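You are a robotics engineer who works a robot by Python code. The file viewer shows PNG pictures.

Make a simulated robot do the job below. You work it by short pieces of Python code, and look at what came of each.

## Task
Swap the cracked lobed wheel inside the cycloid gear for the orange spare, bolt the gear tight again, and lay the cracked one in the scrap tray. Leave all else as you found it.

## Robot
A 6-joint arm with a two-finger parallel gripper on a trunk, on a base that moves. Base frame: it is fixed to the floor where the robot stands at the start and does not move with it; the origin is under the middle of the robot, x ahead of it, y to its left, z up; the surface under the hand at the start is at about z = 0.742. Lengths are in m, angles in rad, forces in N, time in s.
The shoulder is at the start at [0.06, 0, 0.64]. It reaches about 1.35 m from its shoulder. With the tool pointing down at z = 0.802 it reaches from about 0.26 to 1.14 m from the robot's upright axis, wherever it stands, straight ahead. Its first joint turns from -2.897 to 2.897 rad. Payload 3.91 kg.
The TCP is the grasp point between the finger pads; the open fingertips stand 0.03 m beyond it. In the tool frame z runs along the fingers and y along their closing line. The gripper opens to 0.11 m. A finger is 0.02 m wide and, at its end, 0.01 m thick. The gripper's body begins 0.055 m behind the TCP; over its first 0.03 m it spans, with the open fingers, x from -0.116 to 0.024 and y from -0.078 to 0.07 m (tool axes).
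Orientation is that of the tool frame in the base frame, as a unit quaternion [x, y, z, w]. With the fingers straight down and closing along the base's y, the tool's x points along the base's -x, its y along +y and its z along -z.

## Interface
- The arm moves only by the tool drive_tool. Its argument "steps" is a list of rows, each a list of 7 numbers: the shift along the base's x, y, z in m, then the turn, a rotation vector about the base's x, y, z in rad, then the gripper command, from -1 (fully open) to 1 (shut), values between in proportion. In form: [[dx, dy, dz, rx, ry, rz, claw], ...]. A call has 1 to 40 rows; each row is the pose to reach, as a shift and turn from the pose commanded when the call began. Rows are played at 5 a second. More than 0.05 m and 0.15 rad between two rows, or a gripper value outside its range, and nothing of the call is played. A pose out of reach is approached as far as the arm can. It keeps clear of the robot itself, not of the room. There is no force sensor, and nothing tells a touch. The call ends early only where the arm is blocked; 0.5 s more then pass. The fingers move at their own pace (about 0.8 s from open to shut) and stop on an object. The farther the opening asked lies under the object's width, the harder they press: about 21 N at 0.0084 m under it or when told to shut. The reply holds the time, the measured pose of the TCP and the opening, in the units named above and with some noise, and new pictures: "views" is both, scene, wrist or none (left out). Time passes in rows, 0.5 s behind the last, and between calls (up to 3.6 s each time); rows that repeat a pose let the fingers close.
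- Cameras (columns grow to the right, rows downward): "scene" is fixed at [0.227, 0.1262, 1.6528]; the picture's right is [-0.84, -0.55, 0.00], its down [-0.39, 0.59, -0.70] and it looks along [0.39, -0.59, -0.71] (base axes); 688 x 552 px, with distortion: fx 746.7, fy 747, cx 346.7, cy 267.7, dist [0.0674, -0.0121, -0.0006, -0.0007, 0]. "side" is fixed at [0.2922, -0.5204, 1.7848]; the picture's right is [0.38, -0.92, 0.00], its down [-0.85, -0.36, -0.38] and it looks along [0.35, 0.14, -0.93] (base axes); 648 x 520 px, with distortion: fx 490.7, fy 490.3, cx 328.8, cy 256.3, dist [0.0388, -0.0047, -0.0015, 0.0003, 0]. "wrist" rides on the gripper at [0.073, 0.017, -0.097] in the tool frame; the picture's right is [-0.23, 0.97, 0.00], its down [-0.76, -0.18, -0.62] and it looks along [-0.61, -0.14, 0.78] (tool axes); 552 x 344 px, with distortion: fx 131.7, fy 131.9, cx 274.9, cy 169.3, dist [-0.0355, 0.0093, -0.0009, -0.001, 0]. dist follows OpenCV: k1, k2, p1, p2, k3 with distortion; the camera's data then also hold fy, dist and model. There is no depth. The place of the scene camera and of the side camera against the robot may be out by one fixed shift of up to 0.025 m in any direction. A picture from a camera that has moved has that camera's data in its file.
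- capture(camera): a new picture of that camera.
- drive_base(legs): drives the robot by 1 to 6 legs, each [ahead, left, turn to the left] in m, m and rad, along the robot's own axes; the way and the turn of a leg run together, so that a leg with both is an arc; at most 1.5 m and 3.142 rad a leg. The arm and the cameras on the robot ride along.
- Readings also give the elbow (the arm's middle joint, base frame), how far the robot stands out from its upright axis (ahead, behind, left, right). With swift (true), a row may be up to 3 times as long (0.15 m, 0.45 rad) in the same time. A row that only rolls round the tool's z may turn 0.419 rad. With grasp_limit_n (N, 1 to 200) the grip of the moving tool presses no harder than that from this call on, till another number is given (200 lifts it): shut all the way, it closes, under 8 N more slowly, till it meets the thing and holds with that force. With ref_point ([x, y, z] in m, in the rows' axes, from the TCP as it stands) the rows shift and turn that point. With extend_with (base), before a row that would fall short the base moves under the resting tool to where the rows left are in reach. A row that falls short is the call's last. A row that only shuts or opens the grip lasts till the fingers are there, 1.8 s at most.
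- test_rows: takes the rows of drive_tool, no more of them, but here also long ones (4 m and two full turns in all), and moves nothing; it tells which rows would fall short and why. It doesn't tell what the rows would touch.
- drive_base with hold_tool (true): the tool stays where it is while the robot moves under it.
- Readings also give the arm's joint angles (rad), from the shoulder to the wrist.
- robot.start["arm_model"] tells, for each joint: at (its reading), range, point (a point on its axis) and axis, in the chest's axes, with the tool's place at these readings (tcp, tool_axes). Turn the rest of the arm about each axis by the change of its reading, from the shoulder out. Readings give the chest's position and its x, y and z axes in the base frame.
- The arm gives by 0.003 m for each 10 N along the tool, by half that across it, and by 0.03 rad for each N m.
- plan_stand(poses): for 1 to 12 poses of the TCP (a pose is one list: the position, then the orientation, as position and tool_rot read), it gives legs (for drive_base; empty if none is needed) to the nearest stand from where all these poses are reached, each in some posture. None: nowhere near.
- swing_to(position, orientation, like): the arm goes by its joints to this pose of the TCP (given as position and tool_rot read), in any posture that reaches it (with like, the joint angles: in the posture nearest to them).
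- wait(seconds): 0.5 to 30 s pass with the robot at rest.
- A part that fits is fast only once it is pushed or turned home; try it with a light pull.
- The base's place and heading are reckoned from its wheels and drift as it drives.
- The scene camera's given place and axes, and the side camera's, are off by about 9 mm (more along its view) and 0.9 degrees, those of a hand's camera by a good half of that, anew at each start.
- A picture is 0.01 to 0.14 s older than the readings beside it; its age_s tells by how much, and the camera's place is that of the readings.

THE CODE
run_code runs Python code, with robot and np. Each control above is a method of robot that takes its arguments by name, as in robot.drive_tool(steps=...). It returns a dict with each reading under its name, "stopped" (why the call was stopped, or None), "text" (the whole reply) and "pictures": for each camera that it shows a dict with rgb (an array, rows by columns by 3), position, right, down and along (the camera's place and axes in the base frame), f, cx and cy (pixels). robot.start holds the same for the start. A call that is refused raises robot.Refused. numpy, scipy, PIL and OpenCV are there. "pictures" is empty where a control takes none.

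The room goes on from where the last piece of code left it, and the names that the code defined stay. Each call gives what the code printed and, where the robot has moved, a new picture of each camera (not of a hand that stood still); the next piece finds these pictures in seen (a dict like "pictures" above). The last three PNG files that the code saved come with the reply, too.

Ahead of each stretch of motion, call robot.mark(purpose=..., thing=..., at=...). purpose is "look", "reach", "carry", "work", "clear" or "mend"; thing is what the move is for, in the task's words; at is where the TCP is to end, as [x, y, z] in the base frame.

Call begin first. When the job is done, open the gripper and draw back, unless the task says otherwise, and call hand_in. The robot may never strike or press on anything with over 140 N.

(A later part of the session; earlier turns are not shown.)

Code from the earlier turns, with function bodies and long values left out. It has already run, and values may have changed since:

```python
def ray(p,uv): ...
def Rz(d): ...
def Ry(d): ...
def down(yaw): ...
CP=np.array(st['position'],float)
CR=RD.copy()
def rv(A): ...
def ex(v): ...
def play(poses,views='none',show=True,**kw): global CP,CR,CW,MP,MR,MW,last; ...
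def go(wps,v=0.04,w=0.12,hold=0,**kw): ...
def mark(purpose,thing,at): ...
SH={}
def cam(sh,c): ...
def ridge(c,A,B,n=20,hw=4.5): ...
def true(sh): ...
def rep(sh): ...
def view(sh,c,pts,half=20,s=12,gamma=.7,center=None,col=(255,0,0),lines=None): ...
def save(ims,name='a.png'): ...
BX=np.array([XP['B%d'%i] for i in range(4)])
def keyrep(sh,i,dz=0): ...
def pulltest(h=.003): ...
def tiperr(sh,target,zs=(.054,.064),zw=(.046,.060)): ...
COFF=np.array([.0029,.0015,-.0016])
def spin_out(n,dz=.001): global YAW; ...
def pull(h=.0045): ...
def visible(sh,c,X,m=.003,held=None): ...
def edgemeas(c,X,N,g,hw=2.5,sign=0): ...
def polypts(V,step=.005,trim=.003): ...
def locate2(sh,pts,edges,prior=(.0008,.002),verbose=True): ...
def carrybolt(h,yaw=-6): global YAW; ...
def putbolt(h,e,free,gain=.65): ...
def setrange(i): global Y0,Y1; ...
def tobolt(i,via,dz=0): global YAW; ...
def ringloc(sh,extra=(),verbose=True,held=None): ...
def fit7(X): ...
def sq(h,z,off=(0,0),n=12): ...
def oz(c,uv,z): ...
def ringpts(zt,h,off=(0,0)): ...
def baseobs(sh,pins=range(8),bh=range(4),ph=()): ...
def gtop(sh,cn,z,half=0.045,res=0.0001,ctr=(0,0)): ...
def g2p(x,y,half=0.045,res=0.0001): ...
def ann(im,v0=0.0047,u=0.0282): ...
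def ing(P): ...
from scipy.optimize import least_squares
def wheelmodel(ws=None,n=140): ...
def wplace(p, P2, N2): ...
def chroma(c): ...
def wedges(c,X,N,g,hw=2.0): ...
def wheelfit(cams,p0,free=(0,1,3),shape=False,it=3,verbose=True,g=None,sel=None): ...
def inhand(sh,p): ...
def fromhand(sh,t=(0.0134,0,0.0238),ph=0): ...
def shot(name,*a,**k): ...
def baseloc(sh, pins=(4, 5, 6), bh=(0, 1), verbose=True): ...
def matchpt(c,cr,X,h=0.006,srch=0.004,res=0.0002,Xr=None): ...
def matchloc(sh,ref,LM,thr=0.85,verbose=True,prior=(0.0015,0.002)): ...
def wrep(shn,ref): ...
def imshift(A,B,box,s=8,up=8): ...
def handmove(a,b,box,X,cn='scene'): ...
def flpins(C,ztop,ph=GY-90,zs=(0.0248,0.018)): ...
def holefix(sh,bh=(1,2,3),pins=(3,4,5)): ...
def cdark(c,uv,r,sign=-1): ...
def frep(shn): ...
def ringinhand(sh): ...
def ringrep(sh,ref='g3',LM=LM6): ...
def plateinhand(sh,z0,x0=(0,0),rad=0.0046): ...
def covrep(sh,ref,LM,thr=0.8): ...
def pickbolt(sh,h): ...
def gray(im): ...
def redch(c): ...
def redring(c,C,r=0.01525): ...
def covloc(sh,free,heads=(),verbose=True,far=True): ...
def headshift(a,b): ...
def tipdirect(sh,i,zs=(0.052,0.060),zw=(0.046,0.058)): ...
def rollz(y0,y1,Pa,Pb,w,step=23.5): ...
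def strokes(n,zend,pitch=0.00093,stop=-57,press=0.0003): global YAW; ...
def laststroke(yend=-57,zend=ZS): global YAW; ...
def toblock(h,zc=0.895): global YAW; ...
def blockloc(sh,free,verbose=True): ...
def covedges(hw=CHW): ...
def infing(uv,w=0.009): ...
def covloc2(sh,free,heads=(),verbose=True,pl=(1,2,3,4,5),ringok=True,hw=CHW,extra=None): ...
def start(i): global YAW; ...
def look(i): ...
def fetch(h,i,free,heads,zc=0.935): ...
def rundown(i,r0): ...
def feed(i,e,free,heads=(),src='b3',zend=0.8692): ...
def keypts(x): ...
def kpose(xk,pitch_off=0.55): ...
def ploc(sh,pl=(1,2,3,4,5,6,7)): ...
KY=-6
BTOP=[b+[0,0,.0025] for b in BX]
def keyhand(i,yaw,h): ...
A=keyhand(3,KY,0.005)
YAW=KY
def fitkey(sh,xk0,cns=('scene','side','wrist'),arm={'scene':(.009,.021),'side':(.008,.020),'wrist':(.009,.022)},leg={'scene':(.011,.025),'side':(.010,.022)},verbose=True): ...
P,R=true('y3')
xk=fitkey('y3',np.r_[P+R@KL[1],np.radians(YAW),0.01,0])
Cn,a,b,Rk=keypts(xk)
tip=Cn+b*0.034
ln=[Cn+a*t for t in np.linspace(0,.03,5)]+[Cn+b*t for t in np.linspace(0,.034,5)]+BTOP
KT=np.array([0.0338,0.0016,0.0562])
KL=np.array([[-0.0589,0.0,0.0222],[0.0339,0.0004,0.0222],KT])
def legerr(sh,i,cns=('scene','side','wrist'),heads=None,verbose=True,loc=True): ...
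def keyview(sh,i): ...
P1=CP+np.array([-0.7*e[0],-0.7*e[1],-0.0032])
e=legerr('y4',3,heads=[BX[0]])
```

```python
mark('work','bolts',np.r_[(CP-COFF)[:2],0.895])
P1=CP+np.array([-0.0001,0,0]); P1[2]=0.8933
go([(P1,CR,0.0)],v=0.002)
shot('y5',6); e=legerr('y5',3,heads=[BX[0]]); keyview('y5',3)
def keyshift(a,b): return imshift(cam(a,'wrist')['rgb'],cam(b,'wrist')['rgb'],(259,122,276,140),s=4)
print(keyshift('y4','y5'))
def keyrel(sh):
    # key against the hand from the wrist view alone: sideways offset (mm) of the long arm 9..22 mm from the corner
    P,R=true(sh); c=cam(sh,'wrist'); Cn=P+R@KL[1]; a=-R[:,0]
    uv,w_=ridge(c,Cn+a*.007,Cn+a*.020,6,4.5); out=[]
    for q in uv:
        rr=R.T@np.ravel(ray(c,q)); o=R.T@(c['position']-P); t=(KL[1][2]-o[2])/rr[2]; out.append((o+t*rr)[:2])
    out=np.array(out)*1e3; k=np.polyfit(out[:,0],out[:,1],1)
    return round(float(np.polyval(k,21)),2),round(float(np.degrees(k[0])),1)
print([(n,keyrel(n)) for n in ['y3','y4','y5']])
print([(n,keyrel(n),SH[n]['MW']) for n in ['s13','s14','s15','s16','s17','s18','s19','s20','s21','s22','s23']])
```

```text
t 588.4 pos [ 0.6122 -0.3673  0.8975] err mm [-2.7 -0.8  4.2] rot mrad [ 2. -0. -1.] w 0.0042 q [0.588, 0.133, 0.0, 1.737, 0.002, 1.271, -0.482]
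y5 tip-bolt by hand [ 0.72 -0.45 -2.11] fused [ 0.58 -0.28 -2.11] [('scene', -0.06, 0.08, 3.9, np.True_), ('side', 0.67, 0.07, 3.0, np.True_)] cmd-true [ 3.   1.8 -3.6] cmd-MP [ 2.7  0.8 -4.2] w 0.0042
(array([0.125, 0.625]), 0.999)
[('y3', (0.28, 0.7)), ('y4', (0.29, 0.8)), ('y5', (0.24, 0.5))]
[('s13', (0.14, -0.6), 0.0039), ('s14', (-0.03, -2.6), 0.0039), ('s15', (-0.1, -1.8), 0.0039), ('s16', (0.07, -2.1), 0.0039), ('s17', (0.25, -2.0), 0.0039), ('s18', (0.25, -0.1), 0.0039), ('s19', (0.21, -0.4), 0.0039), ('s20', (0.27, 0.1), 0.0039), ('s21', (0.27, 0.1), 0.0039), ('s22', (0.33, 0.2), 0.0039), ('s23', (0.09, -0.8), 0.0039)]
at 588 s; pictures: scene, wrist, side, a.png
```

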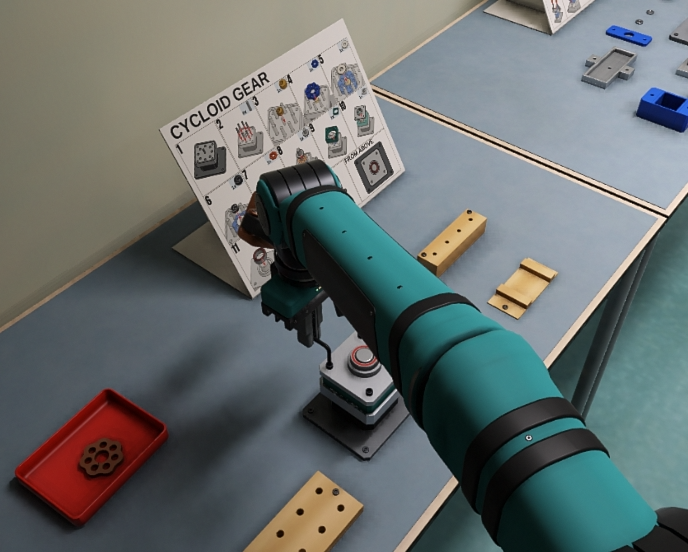

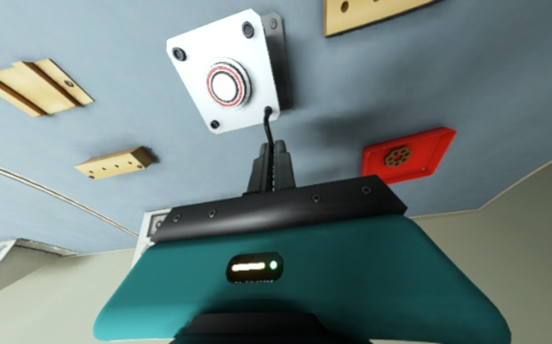

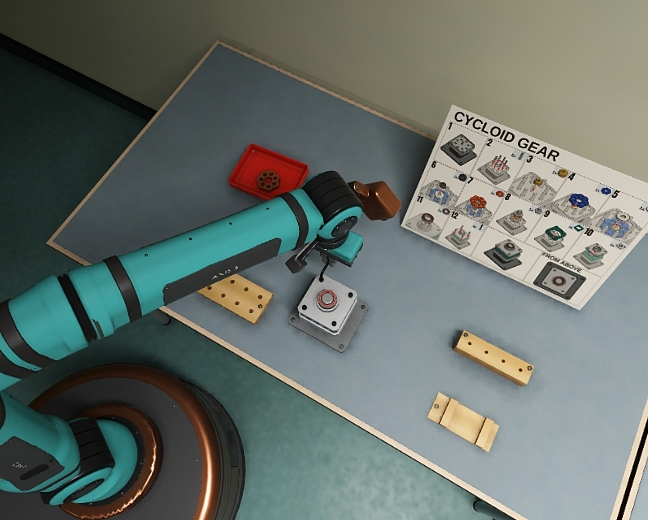

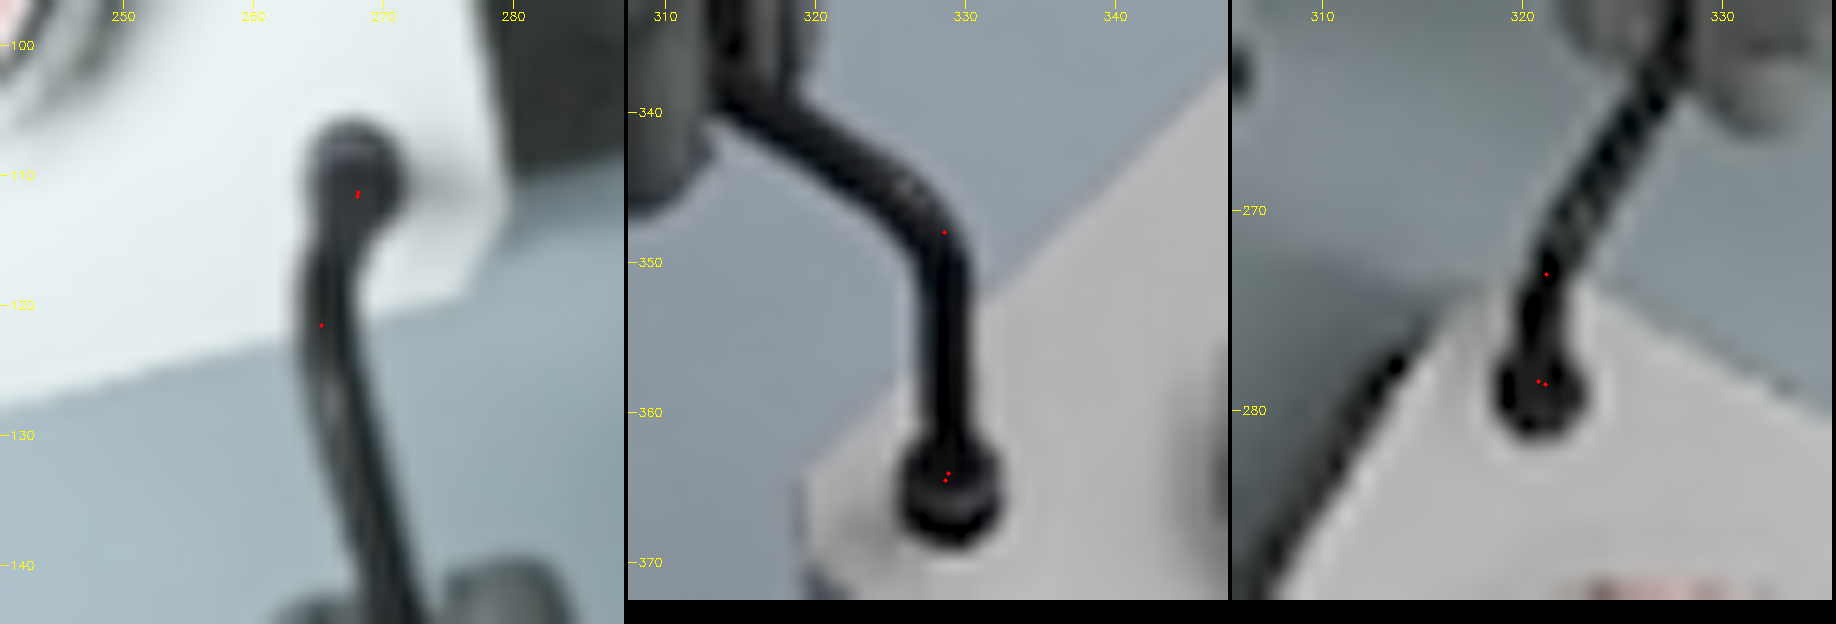

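```python
KTo=np.array([0.0344,0.0007,0.0564])
for n,i in [('s13',0),('s14',0),('s15',0),('s16',0),('s17',0),('s18',0),('s19',0),('s20',0),('s21',0),('s22',0),('s23',0),('s24',1),('s25',1),('s26',1),('s27',2),('s28',2),('s29',2),('s30',3),('s31',3),('s32',3)]:
    P,R=true(n); s=SH[n]
    print(n,np.round((P+R@KTo-BTOP[i])*1e3,1),'cmd-true',np.round((s['CP']-P)*1e3,1),'cmd-MP',np.round((s['CP']-s['MP'])*1e3,1),'yawlag',round(rv(R@s['CR'].T)[2]*1e3,1),round(rv(s['MR']@s['CR'].T)[2]*1e3,1),keyrel(n),keyshift('s13',n)[0])
save([view(n,'scene',[BTOP[3]],half=22,s=14,center=BTOP[3]+[0,0,.02]) for n in ['s30','s31','y5']])
```

```text
s13 [0.  0.1 1.6] cmd-true [ 3.   0.7 -2.1] cmd-MP [ 1.8 -0.3 -1.5] yawlag -2.6 -1.3 (0.14, -0.6) [0. 0.]
s14 [ 0.2 -0.7 -1.4] cmd-true [ 2.9  1.7 -2.7] cmd-MP [ 2.1  1.5 -3. ] yawlag -2.3 -1.3 (-0.03, -2.6) [-0.125  0.   ]
s15 [ 0.1 -0.9 -2.7] cmd-true [ 3.2  2.1 -3.2] cmd-MP [ 2.5  0.6 -3.4] yawlag -3.2 -1.3 (-0.1, -1.8) [0.  0.5]
s16 [ 0.3 -0.8 -3.1] cmd-true [ 3.2  2.  -2.4] cmd-MP [ 3.1  0.8 -2.9] yawlag -2.8 -2.7 (0.07, -2.1) [-0.375 -1.625]
s17 [ 0.3 -0.5 -3. ] cmd-true [ 3.1  1.9 -2.5] cmd-MP [ 2.3  0.2 -2.2] yawlag -0.1 1.6 (0.25, -2.0) [-0.875 -4.   ]
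s18 [-0.  -0.1 -3.1] cmd-true [ 3.3  1.5 -2.4] cmd-MP [ 1.8  0.  -3.1] yawlag -3.6 -2.5 (0.25, -0.1) [ 0.25 -4.  ]
s19 [-0.3  0.  -3.1] cmd-true [ 3.8  1.4 -4.2] cmd-MP [ 2.8 -0.1 -3.8] yawlag -5.5 -4.4 (0.21, -0.4) [ 0.125 -4.   ]
s20 [-0.6 -0.1 -3.4] cmd-true [ 4.1  1.3 -3.4] cmd-MP [ 3.1  0.3 -3.5] yawlag -6.6 -3.2 (0.27, 0.1) [0.875 1.25 ]
s21 [-0.7 -0.4 -4.4] cmd-true [ 3.6  2.  -2.1] cmd-MP [ 1.7  0.6 -2.5] yawlag -1.4 -1.4 (0.27, 0.1) [ 0.5   -0.125]
s22 [ 0.  -0.8 -3.1] cmd-true [ 3.4  2.5 -3.3] cmd-MP [ 3.   1.2 -3.7] yawlag 0.9 3.0 (0.33, 0.2) [-0.125 -3.875]
s23 [-0.3 -0.1 -3.6] cmd-true [ 3.5  1.5 -1.9] cmd-MP [ 3.1  1.  -2.8] yawlag 1.8 4.0 (0.09, -0.8) [-0.625 -4.   ]
s24 [-0.4 -0.   3.1] cmd-true [ 3.6  1.7 -2.6] cmd-MP [ 1.8  1.  -3.5] yawlag -0.6 -0.2 (0.19, 0.4) [-0.5 -4. ]
s25 [-0.4 -0.7 -3.1] cmd-true [ 3.9  2.2 -2.7] cmd-MP [ 1.4  1.  -2. ] yawlag -2.8 -3.0 (0.23, 0.2) [0.625 1.25 ]
s26 [-0.1  0.1 -4.2] cmd-true [ 3.6  1.4 -1.8] cmd-MP [ 3.5  1.  -1.9] yawlag 0.5 1.4 (0.0, -1.2) [-0.875 -4.   ]
s27 [0.5 0.4 1.6] cmd-true [ 2.5  1.4 -1.8] cmd-MP [ 0.9  0.3 -1.9] yawlag 4.5 5.9 (0.61, -3.9) [-0.625 -4.   ]
s28 [ 0.2 -1.  -5.2] cmd-true [ 2.5  2.8 -1.1] cmd-MP [ 1.8 -0.1 -1.2] yawlag 2.6 4.2 (0.66, -4.2) [-0.625 -4.   ]
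s29 [-0.2 -0.1 -4. ] cmd-true [ 3.   2.1 -2.1] cmd-MP [ 3.1  0.5 -2.4] yawlag -3.3 -3.0 (-0.01, 0.4) [-0.875 -4.   ]
s30 [-0.2 -0.9  0.5] cmd-true [ 3.1  2.6 -0.6] cmd-MP [ 2.1  1.7 -0.8] yawlag -1.2 1.4 (0.25, -1.1) [-0.75 -4.  ]
s31 [-0.1 -0.5 -2.4] cmd-true [ 3.   2.2 -3.4] cmd-MP [ 1.9  0.8 -2.5] yawlag -1.4 -0.2 (0.24, -1.2) [-0.75 -4.  ]
s32 [ 0.4  0.4 -4.4] cmd-true [ 2.7  1.2 -0.8] cmd-MP [ 2.1 -0.2 -0.4] yawlag 0.6 1.4 (-0.22, -4.2) [-0.375 -4.   ]
at 588 s; pictures: a.png
```

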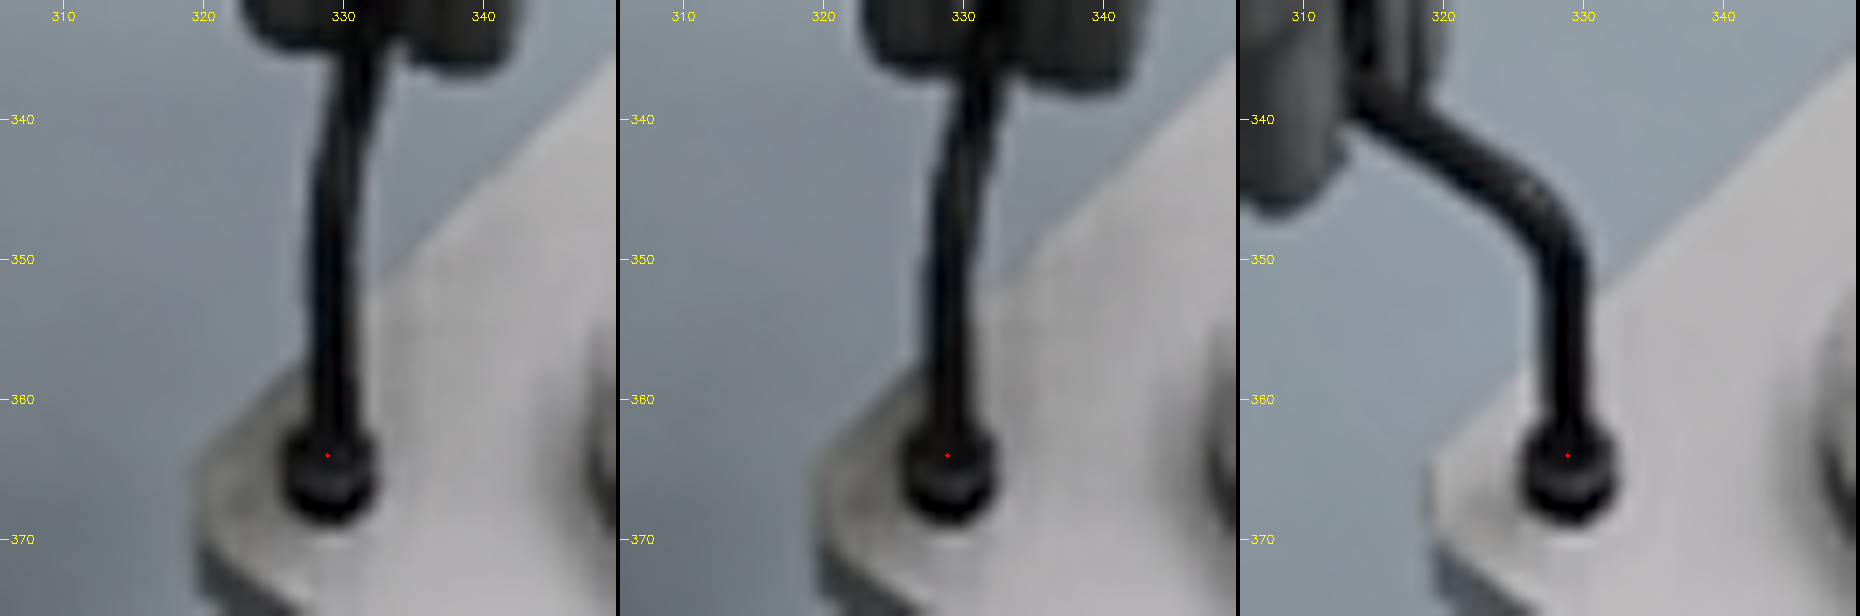

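```python
print(np.round((CP+CR@KT-BTOP[3])*1e3,1))
KN=[0]
def kturn(deg,i,step=6,dz=0,heads=None,cams=('wrist','scene','side')):
    global YAW
    piv=CP+CR@KT; n=int(np.ceil(abs(deg)/step)); rows=[]
    for k in range(1,n+1):
        Q=down(YAW+deg*k/n); rows.append((piv+[0,0,dz*k/n]-Q@KT,Q,0.0))
    play(rows,show=False); YAW+=deg
    KN[0]+=1; sh='t%d'%KN[0]; shot(sh,4,cams)
    covloc2(sh,(),heads if heads is not None else [],verbose=False); P,R=true(sh); s=SH[sh]
    e=R.T@(P+R@KT-BTOP[i])*1e3
    print(sh,'yaw',round(YAW),'tip-bolt(tool)',np.round(e,1),'cmd-true',np.round((s['CP']-P)*1e3,1),'cmd-MP',np.round((s['CP']-s['MP'])*1e3,1),'rot lag',np.round(R.T@rv(R@s['CR'].T)*1e3,1),np.round(R.T@rv(s['MR']@s['CR'].T)*1e3,1),'key',keyrel(sh),'w',s['MW'])
    return sh
for k in range(2):
    sh=kturn(-25,3)
    if MW>0.0046 or abs(keyrel(sh)[0]-0.25)>0.6: break
keyview(sh,3)
```

```text
[ 3.8  1.2 -5.7]
t1 yaw -31 tip-bolt(tool) [-1.2 -0.2  4.9] cmd-true [ 3.3  2.  -1. ] cmd-MP [ 1.7  0.2 -2. ] rot lag [-6.6 -5.5 -3.1] [-7.4 -4.2 -4.5] key (0.05, 0.1) w 0.0041
t2 yaw -56 tip-bolt(tool) [-1.   0.7  4.5] cmd-true [ 2.7  1.4 -1.4] cmd-MP [ 0.9  0.2 -2. ] rot lag [-3.  -4.8 -5.9] [-2.8 -5.3 -8.1] key (-0.0, 1.2) w 0.0042
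at 591 s; pictures: scene, wrist, side, a.png
```

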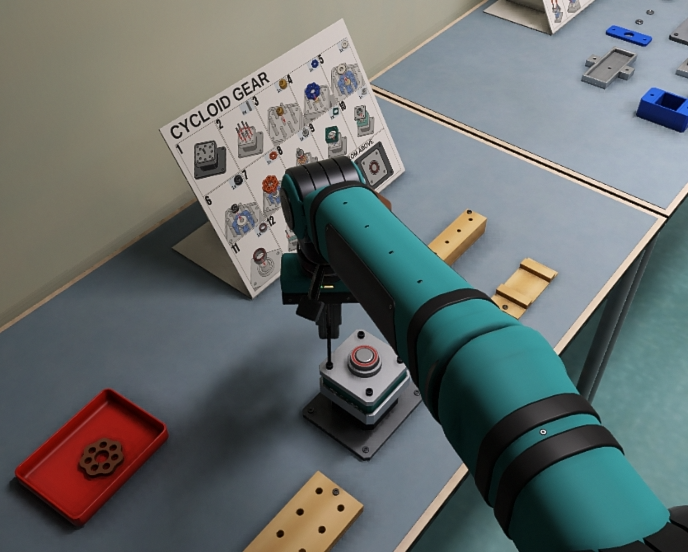

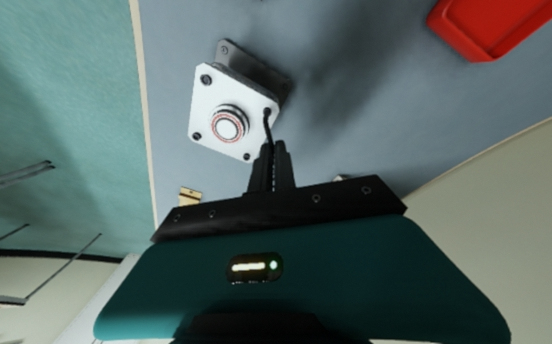

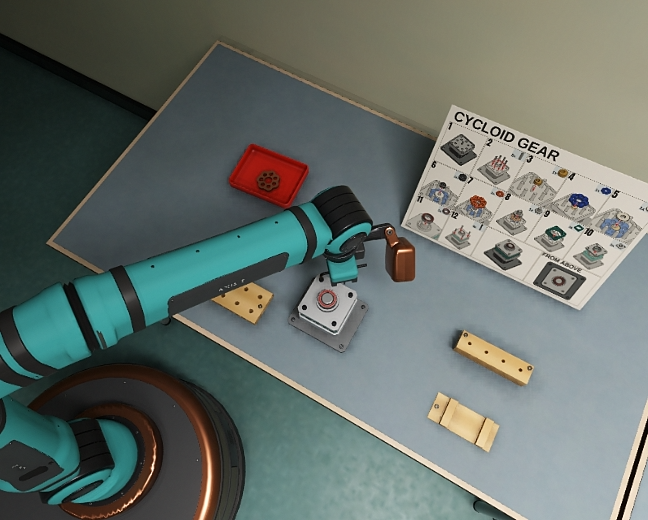

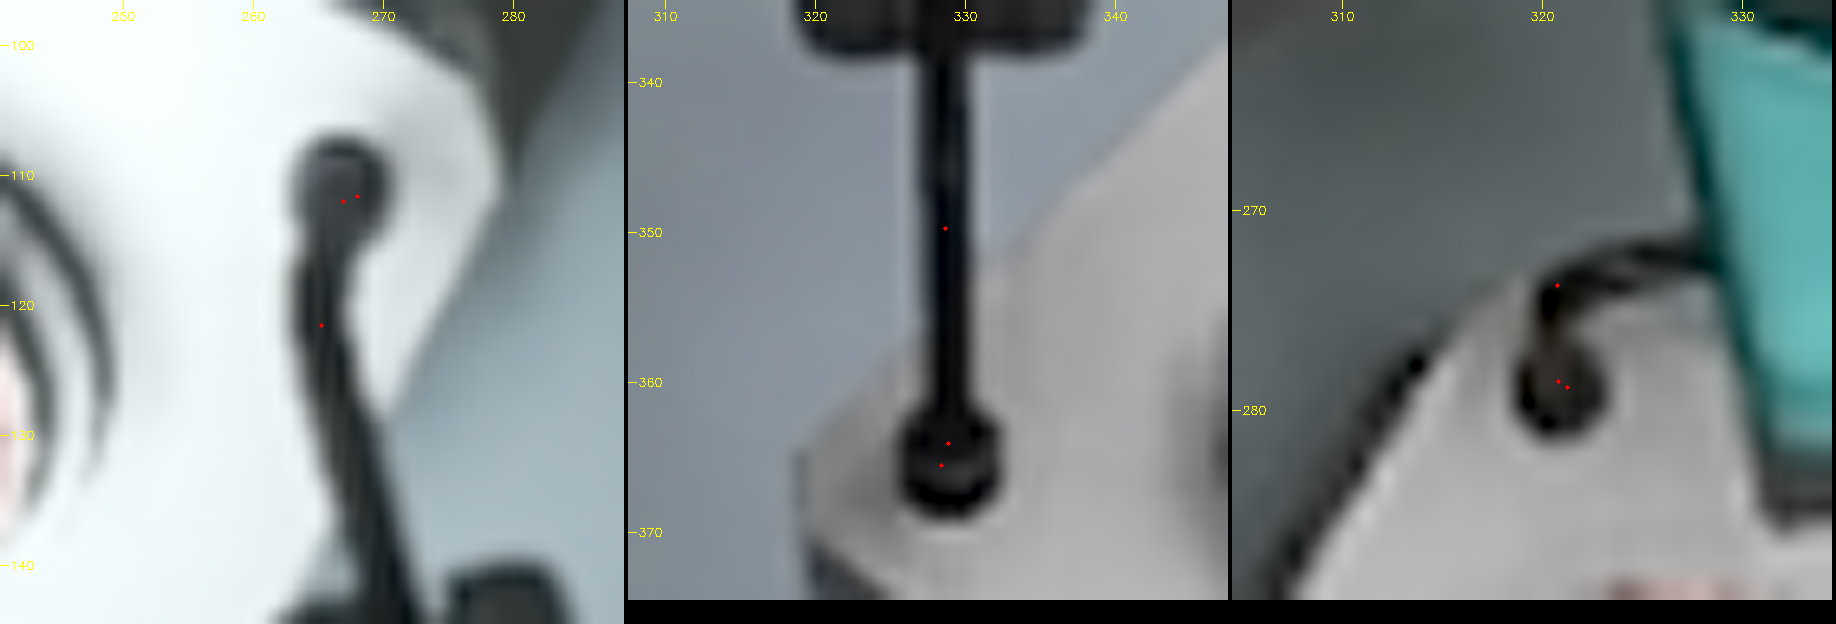

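```python
sh=kturn(-20,3,dz=-0.0005)
if MW<0.0046: sh=kturn(-20,3)
keyview(sh,3)
```

```text
t3 yaw -76 tip-bolt(tool) [-1.   1.5  4.4] cmd-true [ 2.1  1.6 -2. ] cmd-MP [ 0.5  0.4 -2.9] rot lag [ -6.4  -3.6 -10.8] [ -9.7  -2.6 -11. ] key (-0.11, -0.0) w 0.0044
t4 yaw -96 tip-bolt(tool) [-0.9  2.6  4.3] cmd-true [ 1.4  2.4 -1.9] cmd-MP [-0.8 -0.1 -2.7] rot lag [ -9.3   1.1 -10.9] [ -9.9  -0.9 -10. ] key (-0.64, -0.8) w 0.005
at 594 s; pictures: scene, wrist, side, a.png
```

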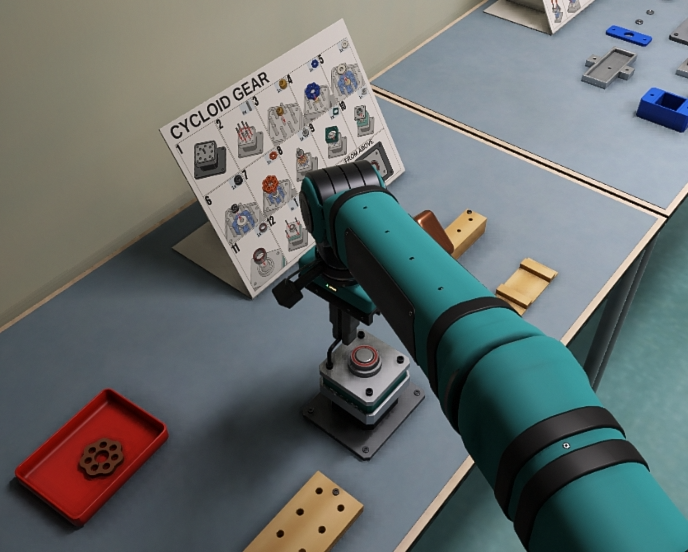

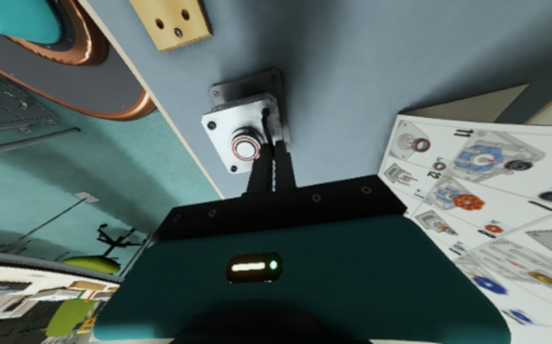

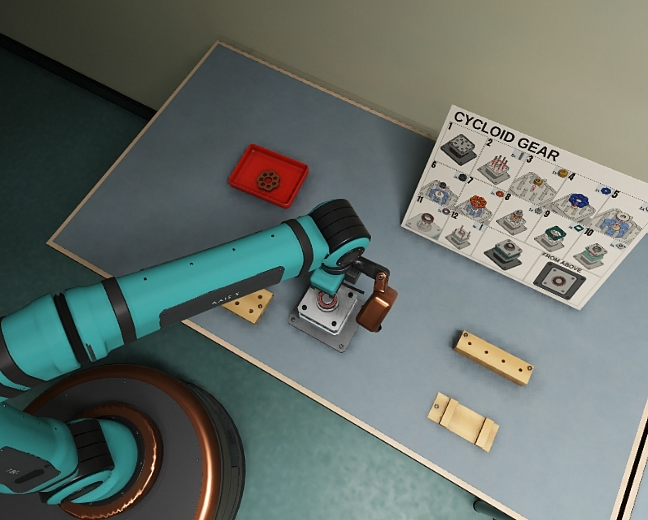

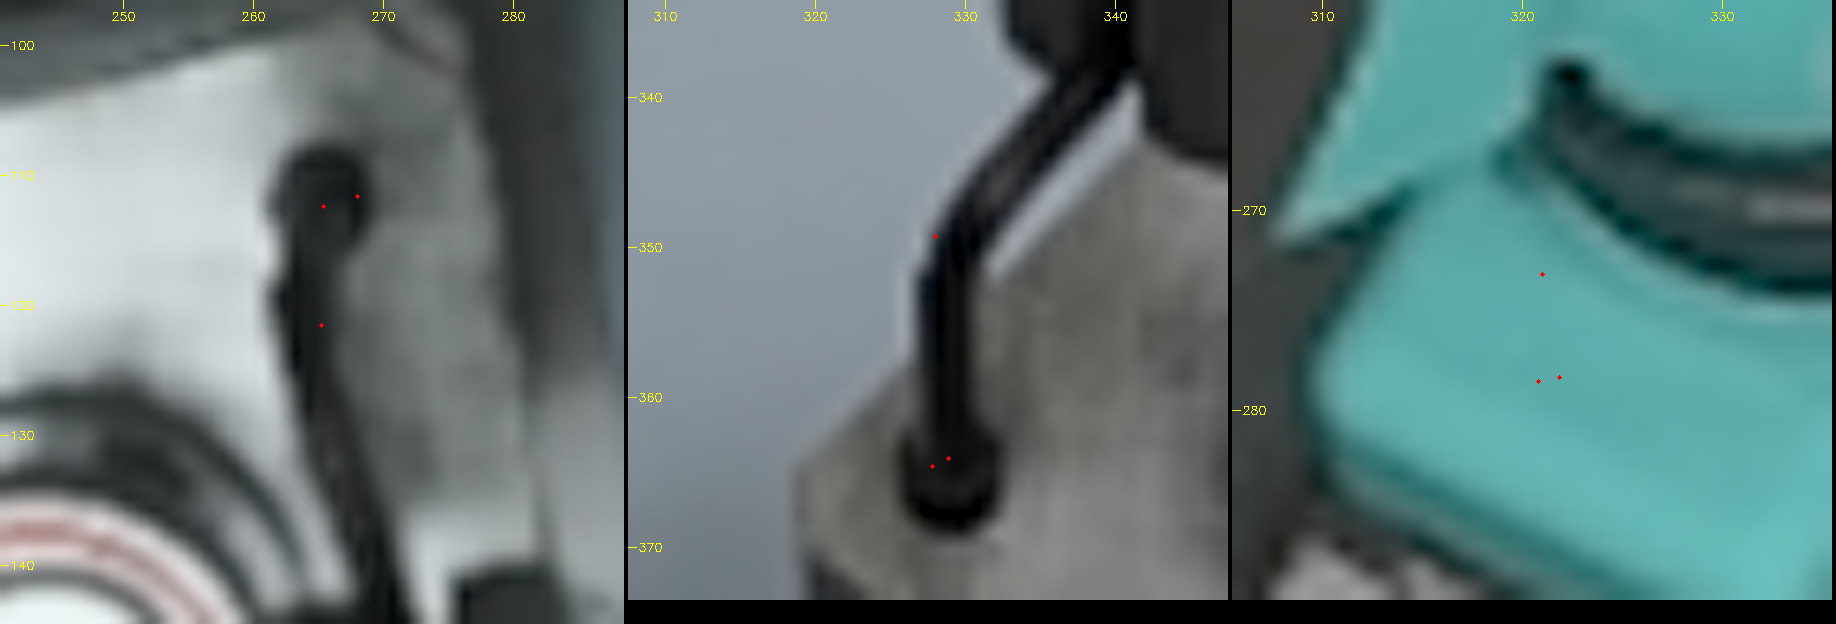

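```python
def kleave(back=5):
    global YAW
    piv=CP+CR@KT; Q=down(YAW+back); YAW+=back
    play([(piv-Q@KT,Q,0.0),(piv+[0,0,.003]-Q@KT,Q,0.0),(piv+[0,0,.007]-Q@KT,Q,0.0)],show=False)
def kgoto(i,yaw,ztop,h=0.004,off=np.array([0.0034,0.0014,-0.0017])):
    """tip from where it is, over height ztop, to h above bolt i"""
    global YAW
    T0=CP+CR@KT; T1=BTOP[i]+[0,0,h]+off
    n=max(int(np.ceil(abs(yaw-YAW)/7.0))+2,9); rows=[]
    for k in range(1,n+1):
        t=k/n; s=0.5-0.5*np.cos(np.pi*np.clip((t-.06)/.86,0,1)); sy=0.5*t+0.5*(0.5-0.5*np.cos(np.pi*t))
        p=T0+(T1-T0)*s; base=T0[2]+(T1[2]-T0[2])*t; p[2]=base+(ztop-base)*min(1,np.sin(np.pi*t)*1.45)
        Q=down(YAW+(yaw-YAW)*sy); rows.append((p-Q@KT,Q,0.0))
    rows.append(rows[-1]); play(rows,show=False); YAW=yaw
mark('clear','bolts',CP-COFF+[0,0,.007])
kleave()
shot('u0',3,('wrist',)); print(MW,keyrel('u0'))
mark('reach','bolts',BTOP[1]-down(-6)@KT)
kgoto(1,-6,0.865)
shot('u1',6); e=legerr('u1',1); keyview('u1',1); print(keyrel('u1'),keyshift('y4','u1'))
```

```text
0.0041 (0.6, 1.9)
u1 tip-bolt by hand [-0.07 -0.9   5.11] fused [-0.09 -0.84  5.11] [('scene', 0.72, 0.42, 4.2, np.True_), ('side', 0.2, 0.18, 3.0, np.True_)] cmd-true [ 3.2  2.4 -2.6] cmd-MP [ 1.3  1.8 -2.5] w 0.0041
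(0.69, 2.6) (array([0.625, 1.125]), 0.893)
at 598 s; pictures: scene, wrist, side, a.png
```

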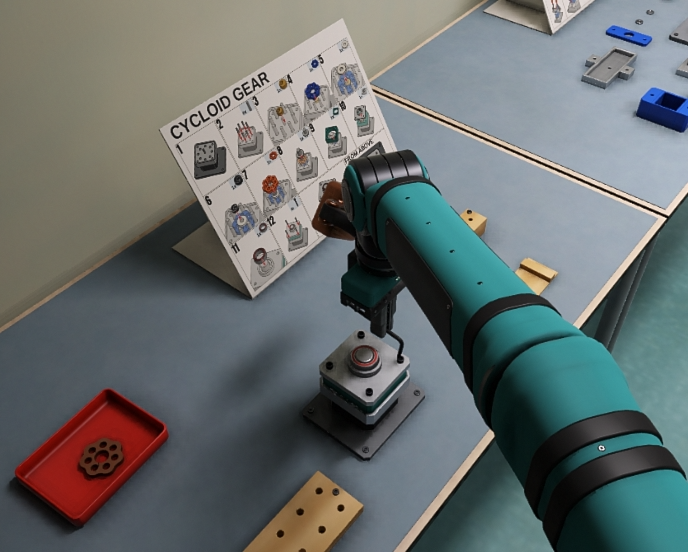

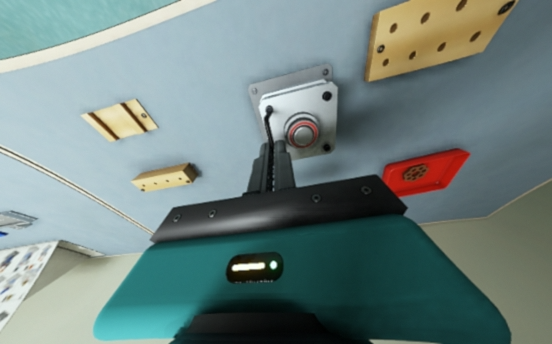

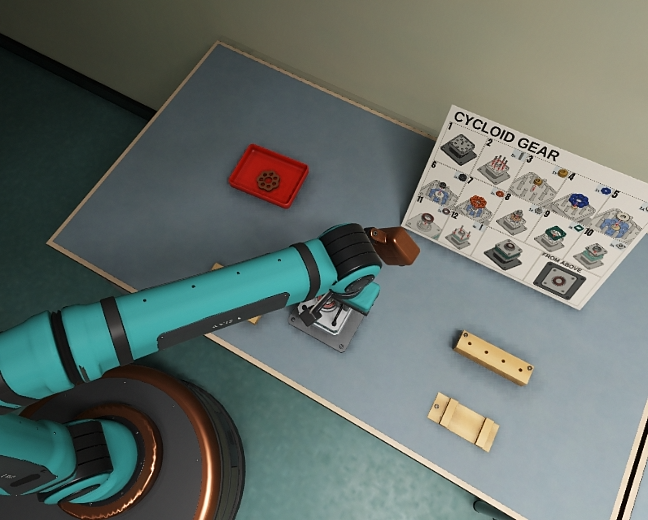

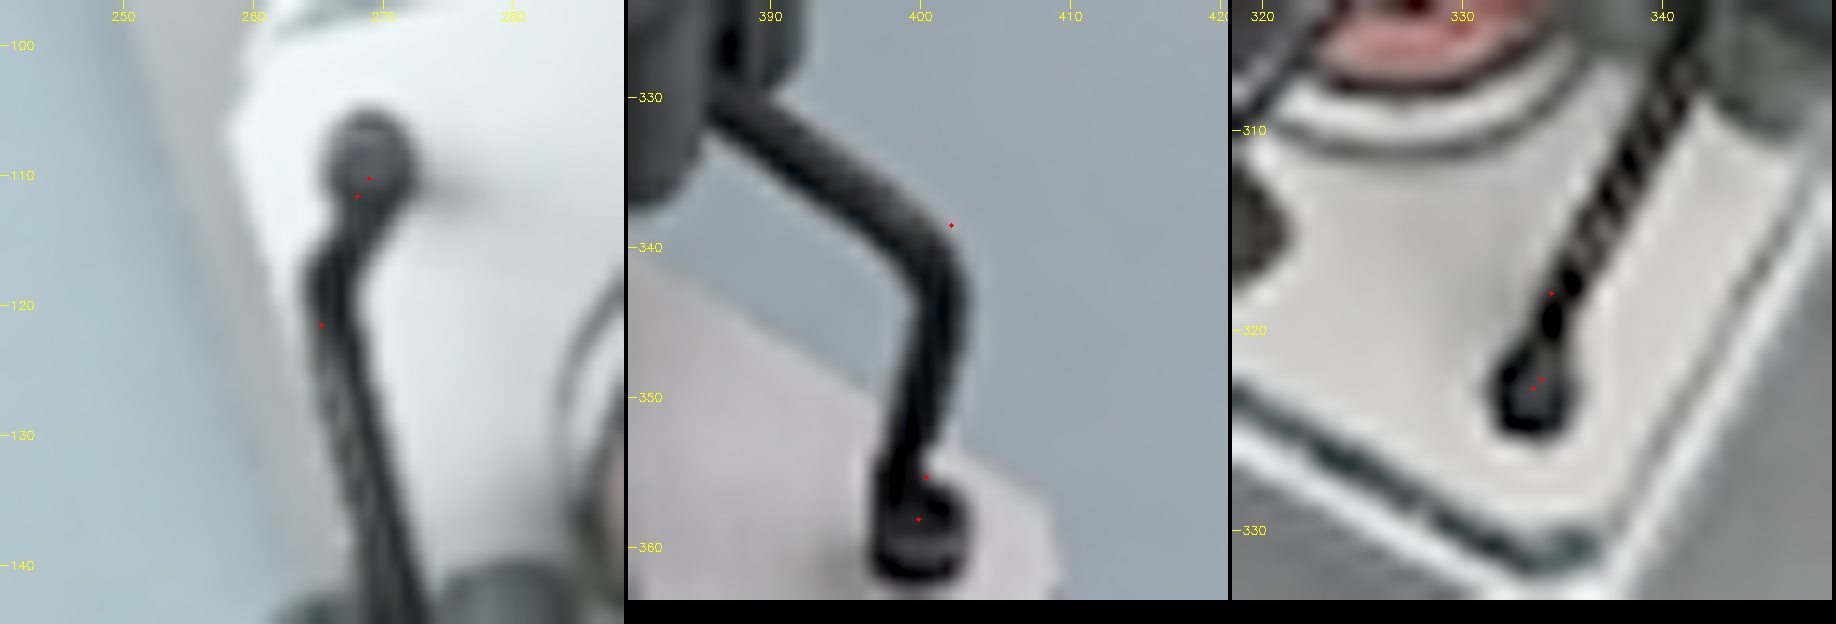

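```python
def refit(sh,p0=0.0,r0=0.0,cns=('scene','side','wrist'),**k):
    P,R=true(sh); yaw=np.arctan2(-R[1,0],-R[0,0])
    xk=np.r_[P+R@KL[1],yaw,p0,r0]
    for it in range(2): xk=fitkey(sh,xk,cns=cns,verbose=it==1,**k)
    Cn,a,b,Rk=keypts(xk); tip=Cn+b*0.034
    print('corner',np.round(R.T@(Cn-P)*1e3,2),'tip',np.round(R.T@(tip-P)*1e3,2),'arm',np.round(R.T@a,3),'leg',np.round(R.T@b,3))
    ln=[Cn+a*t for t in np.linspace(0,.03,5)]+[Cn+b*t for t in np.linspace(0,.034,5)]+BTOP
    save([view(sh,'wrist',ln,half=24,s=13,center=Cn),view(sh,'scene',ln,half=20,s=15,center=Cn-[0,0,.012])]+([view(sh,'side',ln,half=15,s=20,center=Cn-[0,0,.012])] if 'side' in cns else []))
    return np.array([R.T@(Cn+a*.0928-P),R.T@(Cn-P),R.T@(tip-P)])
K2=refit('u1',-0.05,0.02)
```

```text
[('scene', True, 0.02, 4.3), ('scene', False, -0.0, 4.1), ('side', True, 0.06, 2.8), ('side', False, -0.01, 3.1), ('wrist', True, -0.08, 5.1)] [-6.4 -4.7  5. ]
corner [34.36  0.28 27.31] tip [31.42  3.17 61.06] arm [-0.996 -0.005 -0.086] leg [-0.086  0.085  0.993]
at 598 s; pictures: a.png
```

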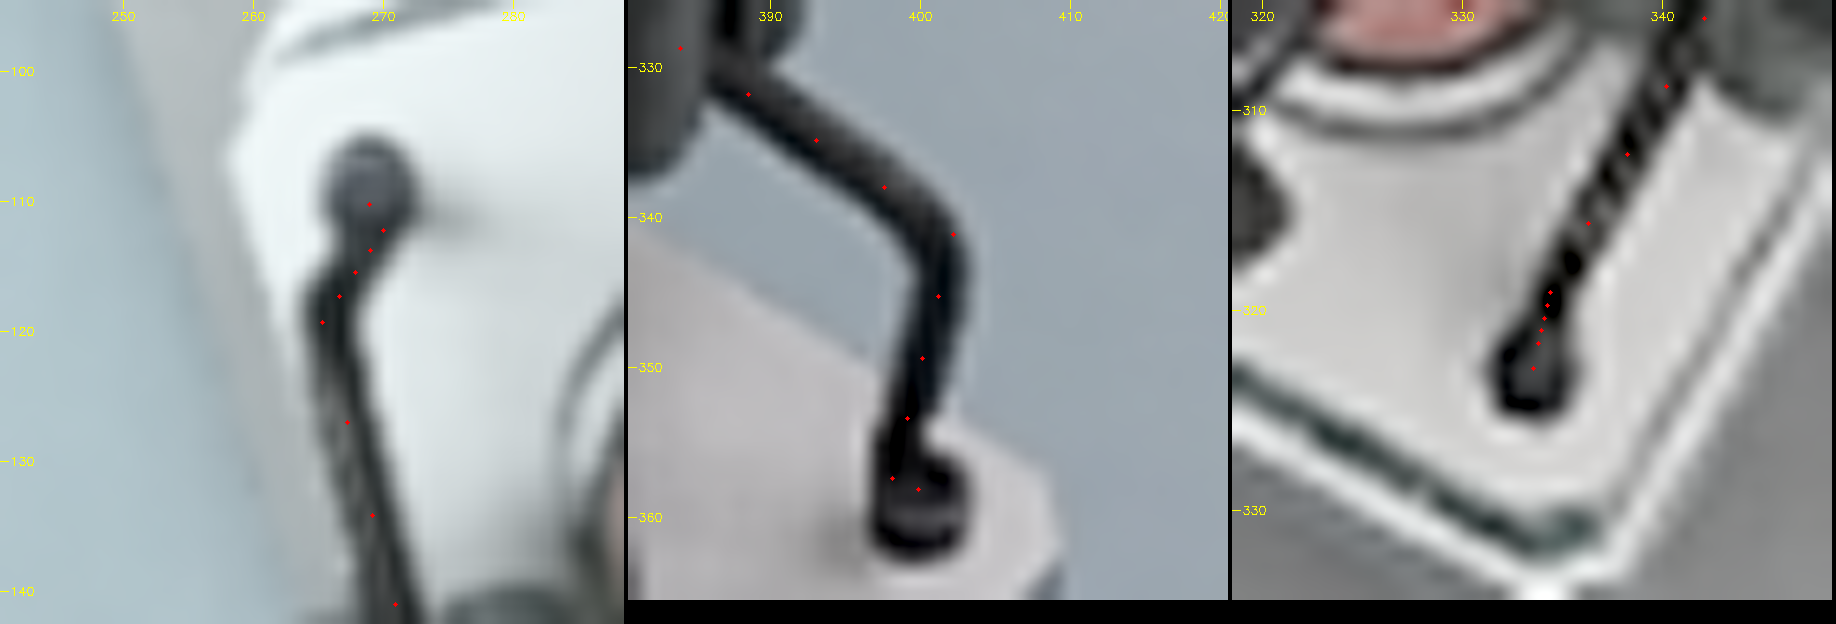

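```python
def setkey(K):
    global KL,KT,KR
    KL=np.array(K); KT=KL[2].copy(); b=KL[2]-KL[1]; b/=np.linalg.norm(b); a=KL[1]-KL[0]; a-=b*(a@b); a/=np.linalg.norm(a)
    KR=np.c_[a,np.cross(b,a),b]
def kq(yaw): return down(yaw)@KR.T
Pt,Rt_=true('u1'); off=CP-Pt
setkey(K2)
print(np.round((Pt+Rt_@KT-BTOP[1])*1e3,2))
mark('mend','hex key',BTOP[1]-kq(-6)@KT)
tgt=BTOP[1]+[0,0,.003]+np.array([0.0033,0.0020,-0.0020])
T0=CP+CR@KT; R0_=CR.copy(); w_=rv(kq(-6)@R0_.T)
rows=[]
for s_,zs in [(.15,.6),(.5,1),(.85,1),(1,1),(1,1)]:
    Q=ex(w_*s_)@R0_; p=T0+(tgt-T0)*s_; p[2]=T0[2]+(tgt[2]-T0[2])*zs; rows.append((p-Q@KT,Q,0.0))
play(rows)
shot('u2',6); covloc2('u2',(),[],verbose=False)
K3=refit('u2'); e=legerr('u2',1,loc=False)
```

```text
[2.44 0.41 0.24]
t 599.6 pos [ 0.5414 -0.423   0.9035] err mm [-1.9 -1.3  1.4] rot mrad [ 7. -1.  1.] w 0.0041 q [0.686, 0.099, 0.0, 1.768, -0.119, 1.3, -0.55]
[('scene', True, 0.07, 4.3), ('scene', False, 0.0, 3.9), ('side', True, 0.17, 2.8), ('side', False, 0.01, 3.2), ('wrist', True, -0.14, 5.2)] [-6.3 -0.4  0.2]
corner [33.93  0.15 28.24] tip [30.75  3.01 61.96] arm [-0.996 -0.008 -0.093] leg [-0.094  0.084  0.992]
u2 tip-bolt by hand [-1.06  0.19  2.63] fused [-0.83  0.14  2.63] [('scene', 0.28, 0.06, 4.0, np.True_), ('side', -0.46, 0.02, 3.2, np.True_)] cmd-true [ 4.4  2.1 -1.6] cmd-MP [ 1.9  1.3 -1.4] w 0.0041
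at 600 s; pictures: scene, wrist, side, a.png
```

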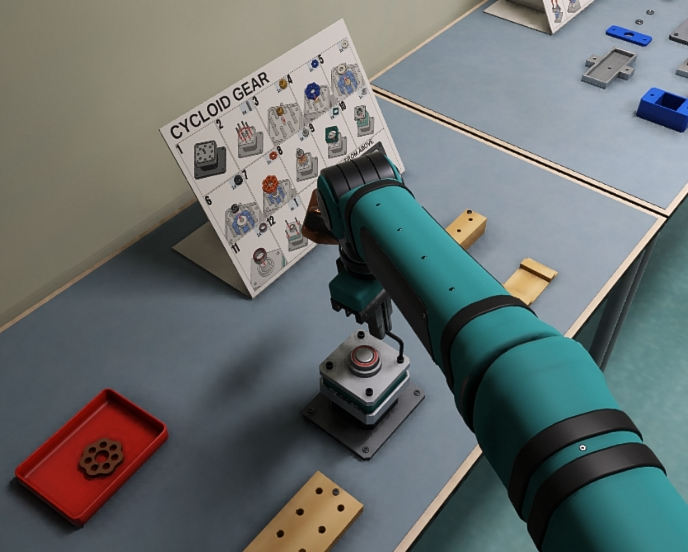

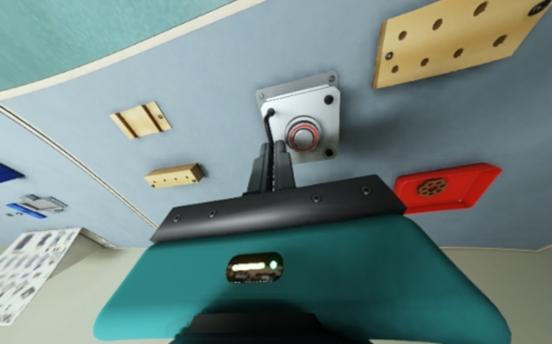

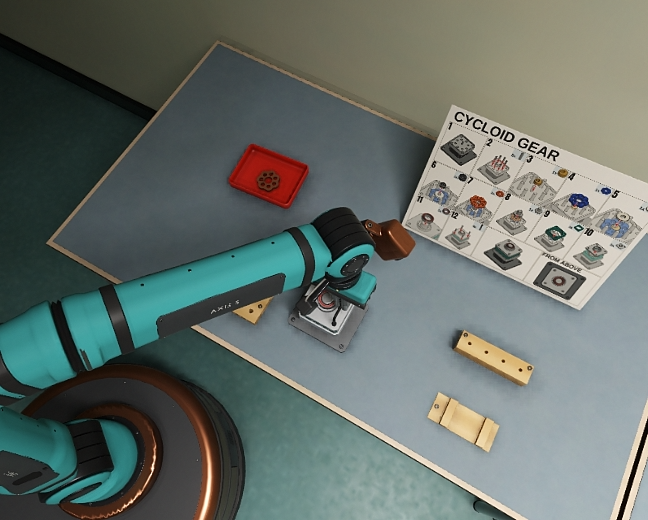

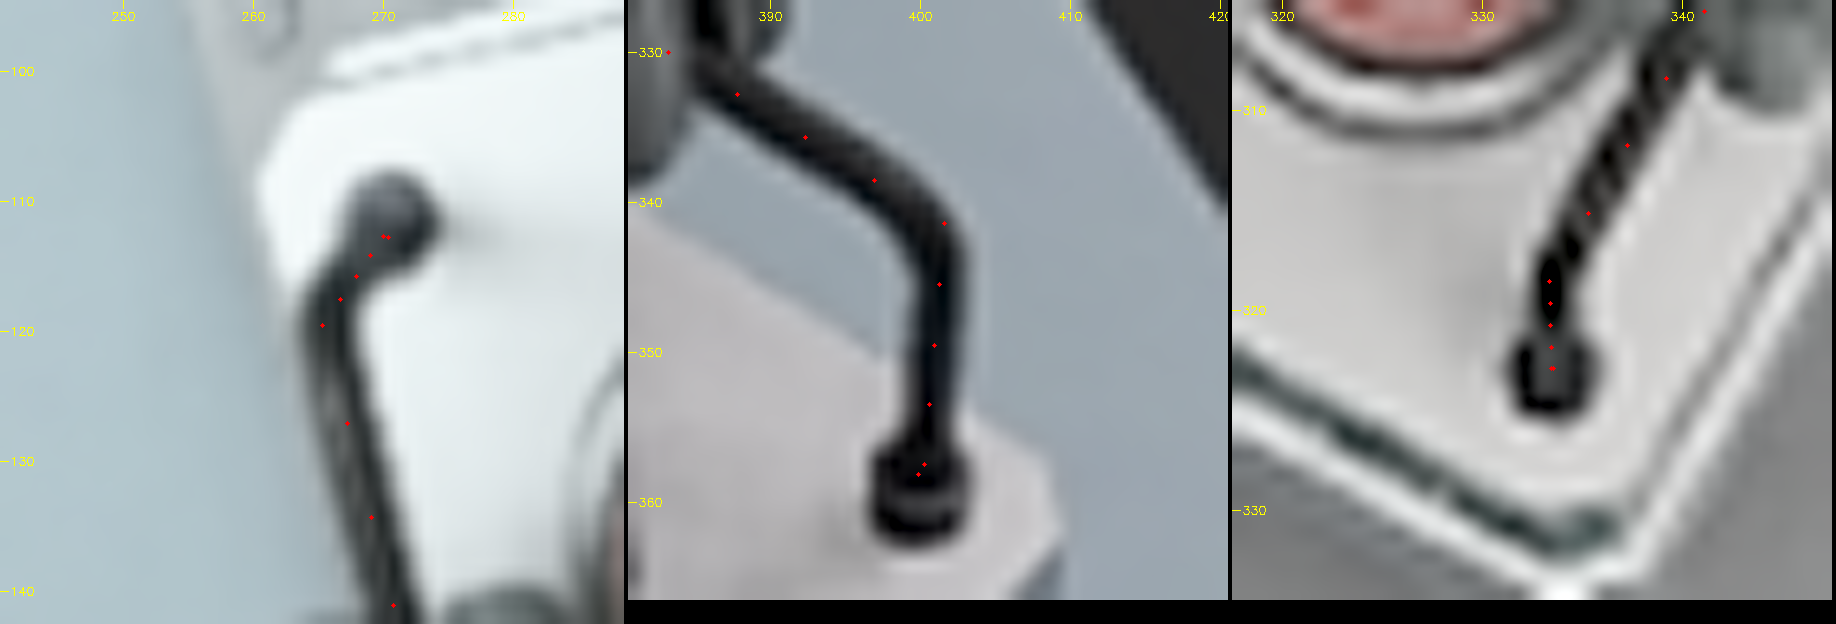

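```python
setkey(0.5*(K2+K3)+np.array([-.0001,0,0]))
def kturn(deg,i,step=6,dz=0,heads=None,cams=('wrist','scene'),dxy=(0,0)):
    global YAW
    piv=CP+CR@KT; n=int(np.ceil(abs(deg)/step)); rows=[]; R0_=CR.copy()
    for k in range(1,n+1):
        Q=Rz(deg*k/n)@R0_; rows.append((piv+np.array([dxy[0],dxy[1],dz])*k/n-Q@KT,Q,0.0))
    play(rows,show=False); YAW+=deg
    return kstate(i,heads,cams)
OFF0=np.array([0.0033,0.0018,-0.0018])
def kstate(i,heads=None,cams=('wrist','scene')):
    global KS
    KN[0]+=1; sh='t%d'%KN[0]; shot(sh,4,cams)
    covloc2(sh,(),heads if heads is not None else [],verbose=False); P,R=true(sh); s=SH[sh]; D=down(YAW)
    e=D.T@(P+R@KT-BTOP[i])*1e3; dfl=D.T@((P+R@KT)-(s['CP']+s['CR']@KT-OFF0))*1e3; dfp=D.T@(P-(s['CP']-OFF0))*1e3
    lag=rv(s['MR']@s['CR'].T)[2]*1e3
    KS=dict(e=e,dfl=dfl,dfp=dfp,lag=lag,w=s['MW'])
    print(sh,'yaw',round(YAW),'tip-bolt',np.round(e,1),'defl tcp',np.round(dfp,1),'tip',np.round(dfl,1),'cmd-MP',np.round((s['CP']-s['MP'])*1e3,1),'yaw lag',round(rv(R@s['CR'].T)[2]*1e3,1),round(lag,1),'key',keyrel(sh),'w',s['MW'])
    return sh
e=legerr('u2',1,loc=False)
mark('work','bolts',BTOP[1]-kq(-6)@KT)
P1=CP+np.array([-0.7*e[0],-0.7*e[1],0])
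go([(P1+[0,0,-.001],CR,0.0,0.001),(P1+[0,0,-e[2]-0.0042],CR,0.0,0.002)],show=False)
kstate(1)
for k in range(2): sh=kturn(-25,1,dz=-0.0004)
keyview(sh,1)
```

```text
u2 tip-bolt by hand [-0.68  0.04  2.15] fused [-0.61 -0.    2.15] [('scene', 0.06, 0.05, 4.0, np.True_), ('side', -0.2, 0.03, 3.2, np.True_)] cmd-true [ 4.4  2.1 -1.6] cmd-MP [ 1.9  1.3 -1.4] w 0.0041
t5 yaw -6 tip-bolt [0.1 0.1 0.6] defl tcp [ 0.7 -0.4 -3.3] tip [ 0.9 -0.  -3.4] cmd-MP [ 2.2  1.1 -4.9] yaw lag -3.6 3.1 key (-0.19, 1.0) w 0.0041
t6 yaw -31 tip-bolt [-0.7  0.8  5.4] defl tcp [-0.2  0.7  1.1] tip [-0.   0.3  1. ] cmd-MP [ 1.1  0.7 -1.8] yaw lag 7.8 8.6 key (-0.31, -0.7) w 0.0041
t7 yaw -56 tip-bolt [-0.2  0.8  4.6] defl tcp [ 0.1  0.3 -0.2] tip [ 0.2  0.1 -0.2] cmd-MP [ 1.9  0.9 -1.8] yaw lag 12.8 13.8 key (-0.65, -0.7) w 0.0044
at 604 s; pictures: scene, wrist, side, a.png
```

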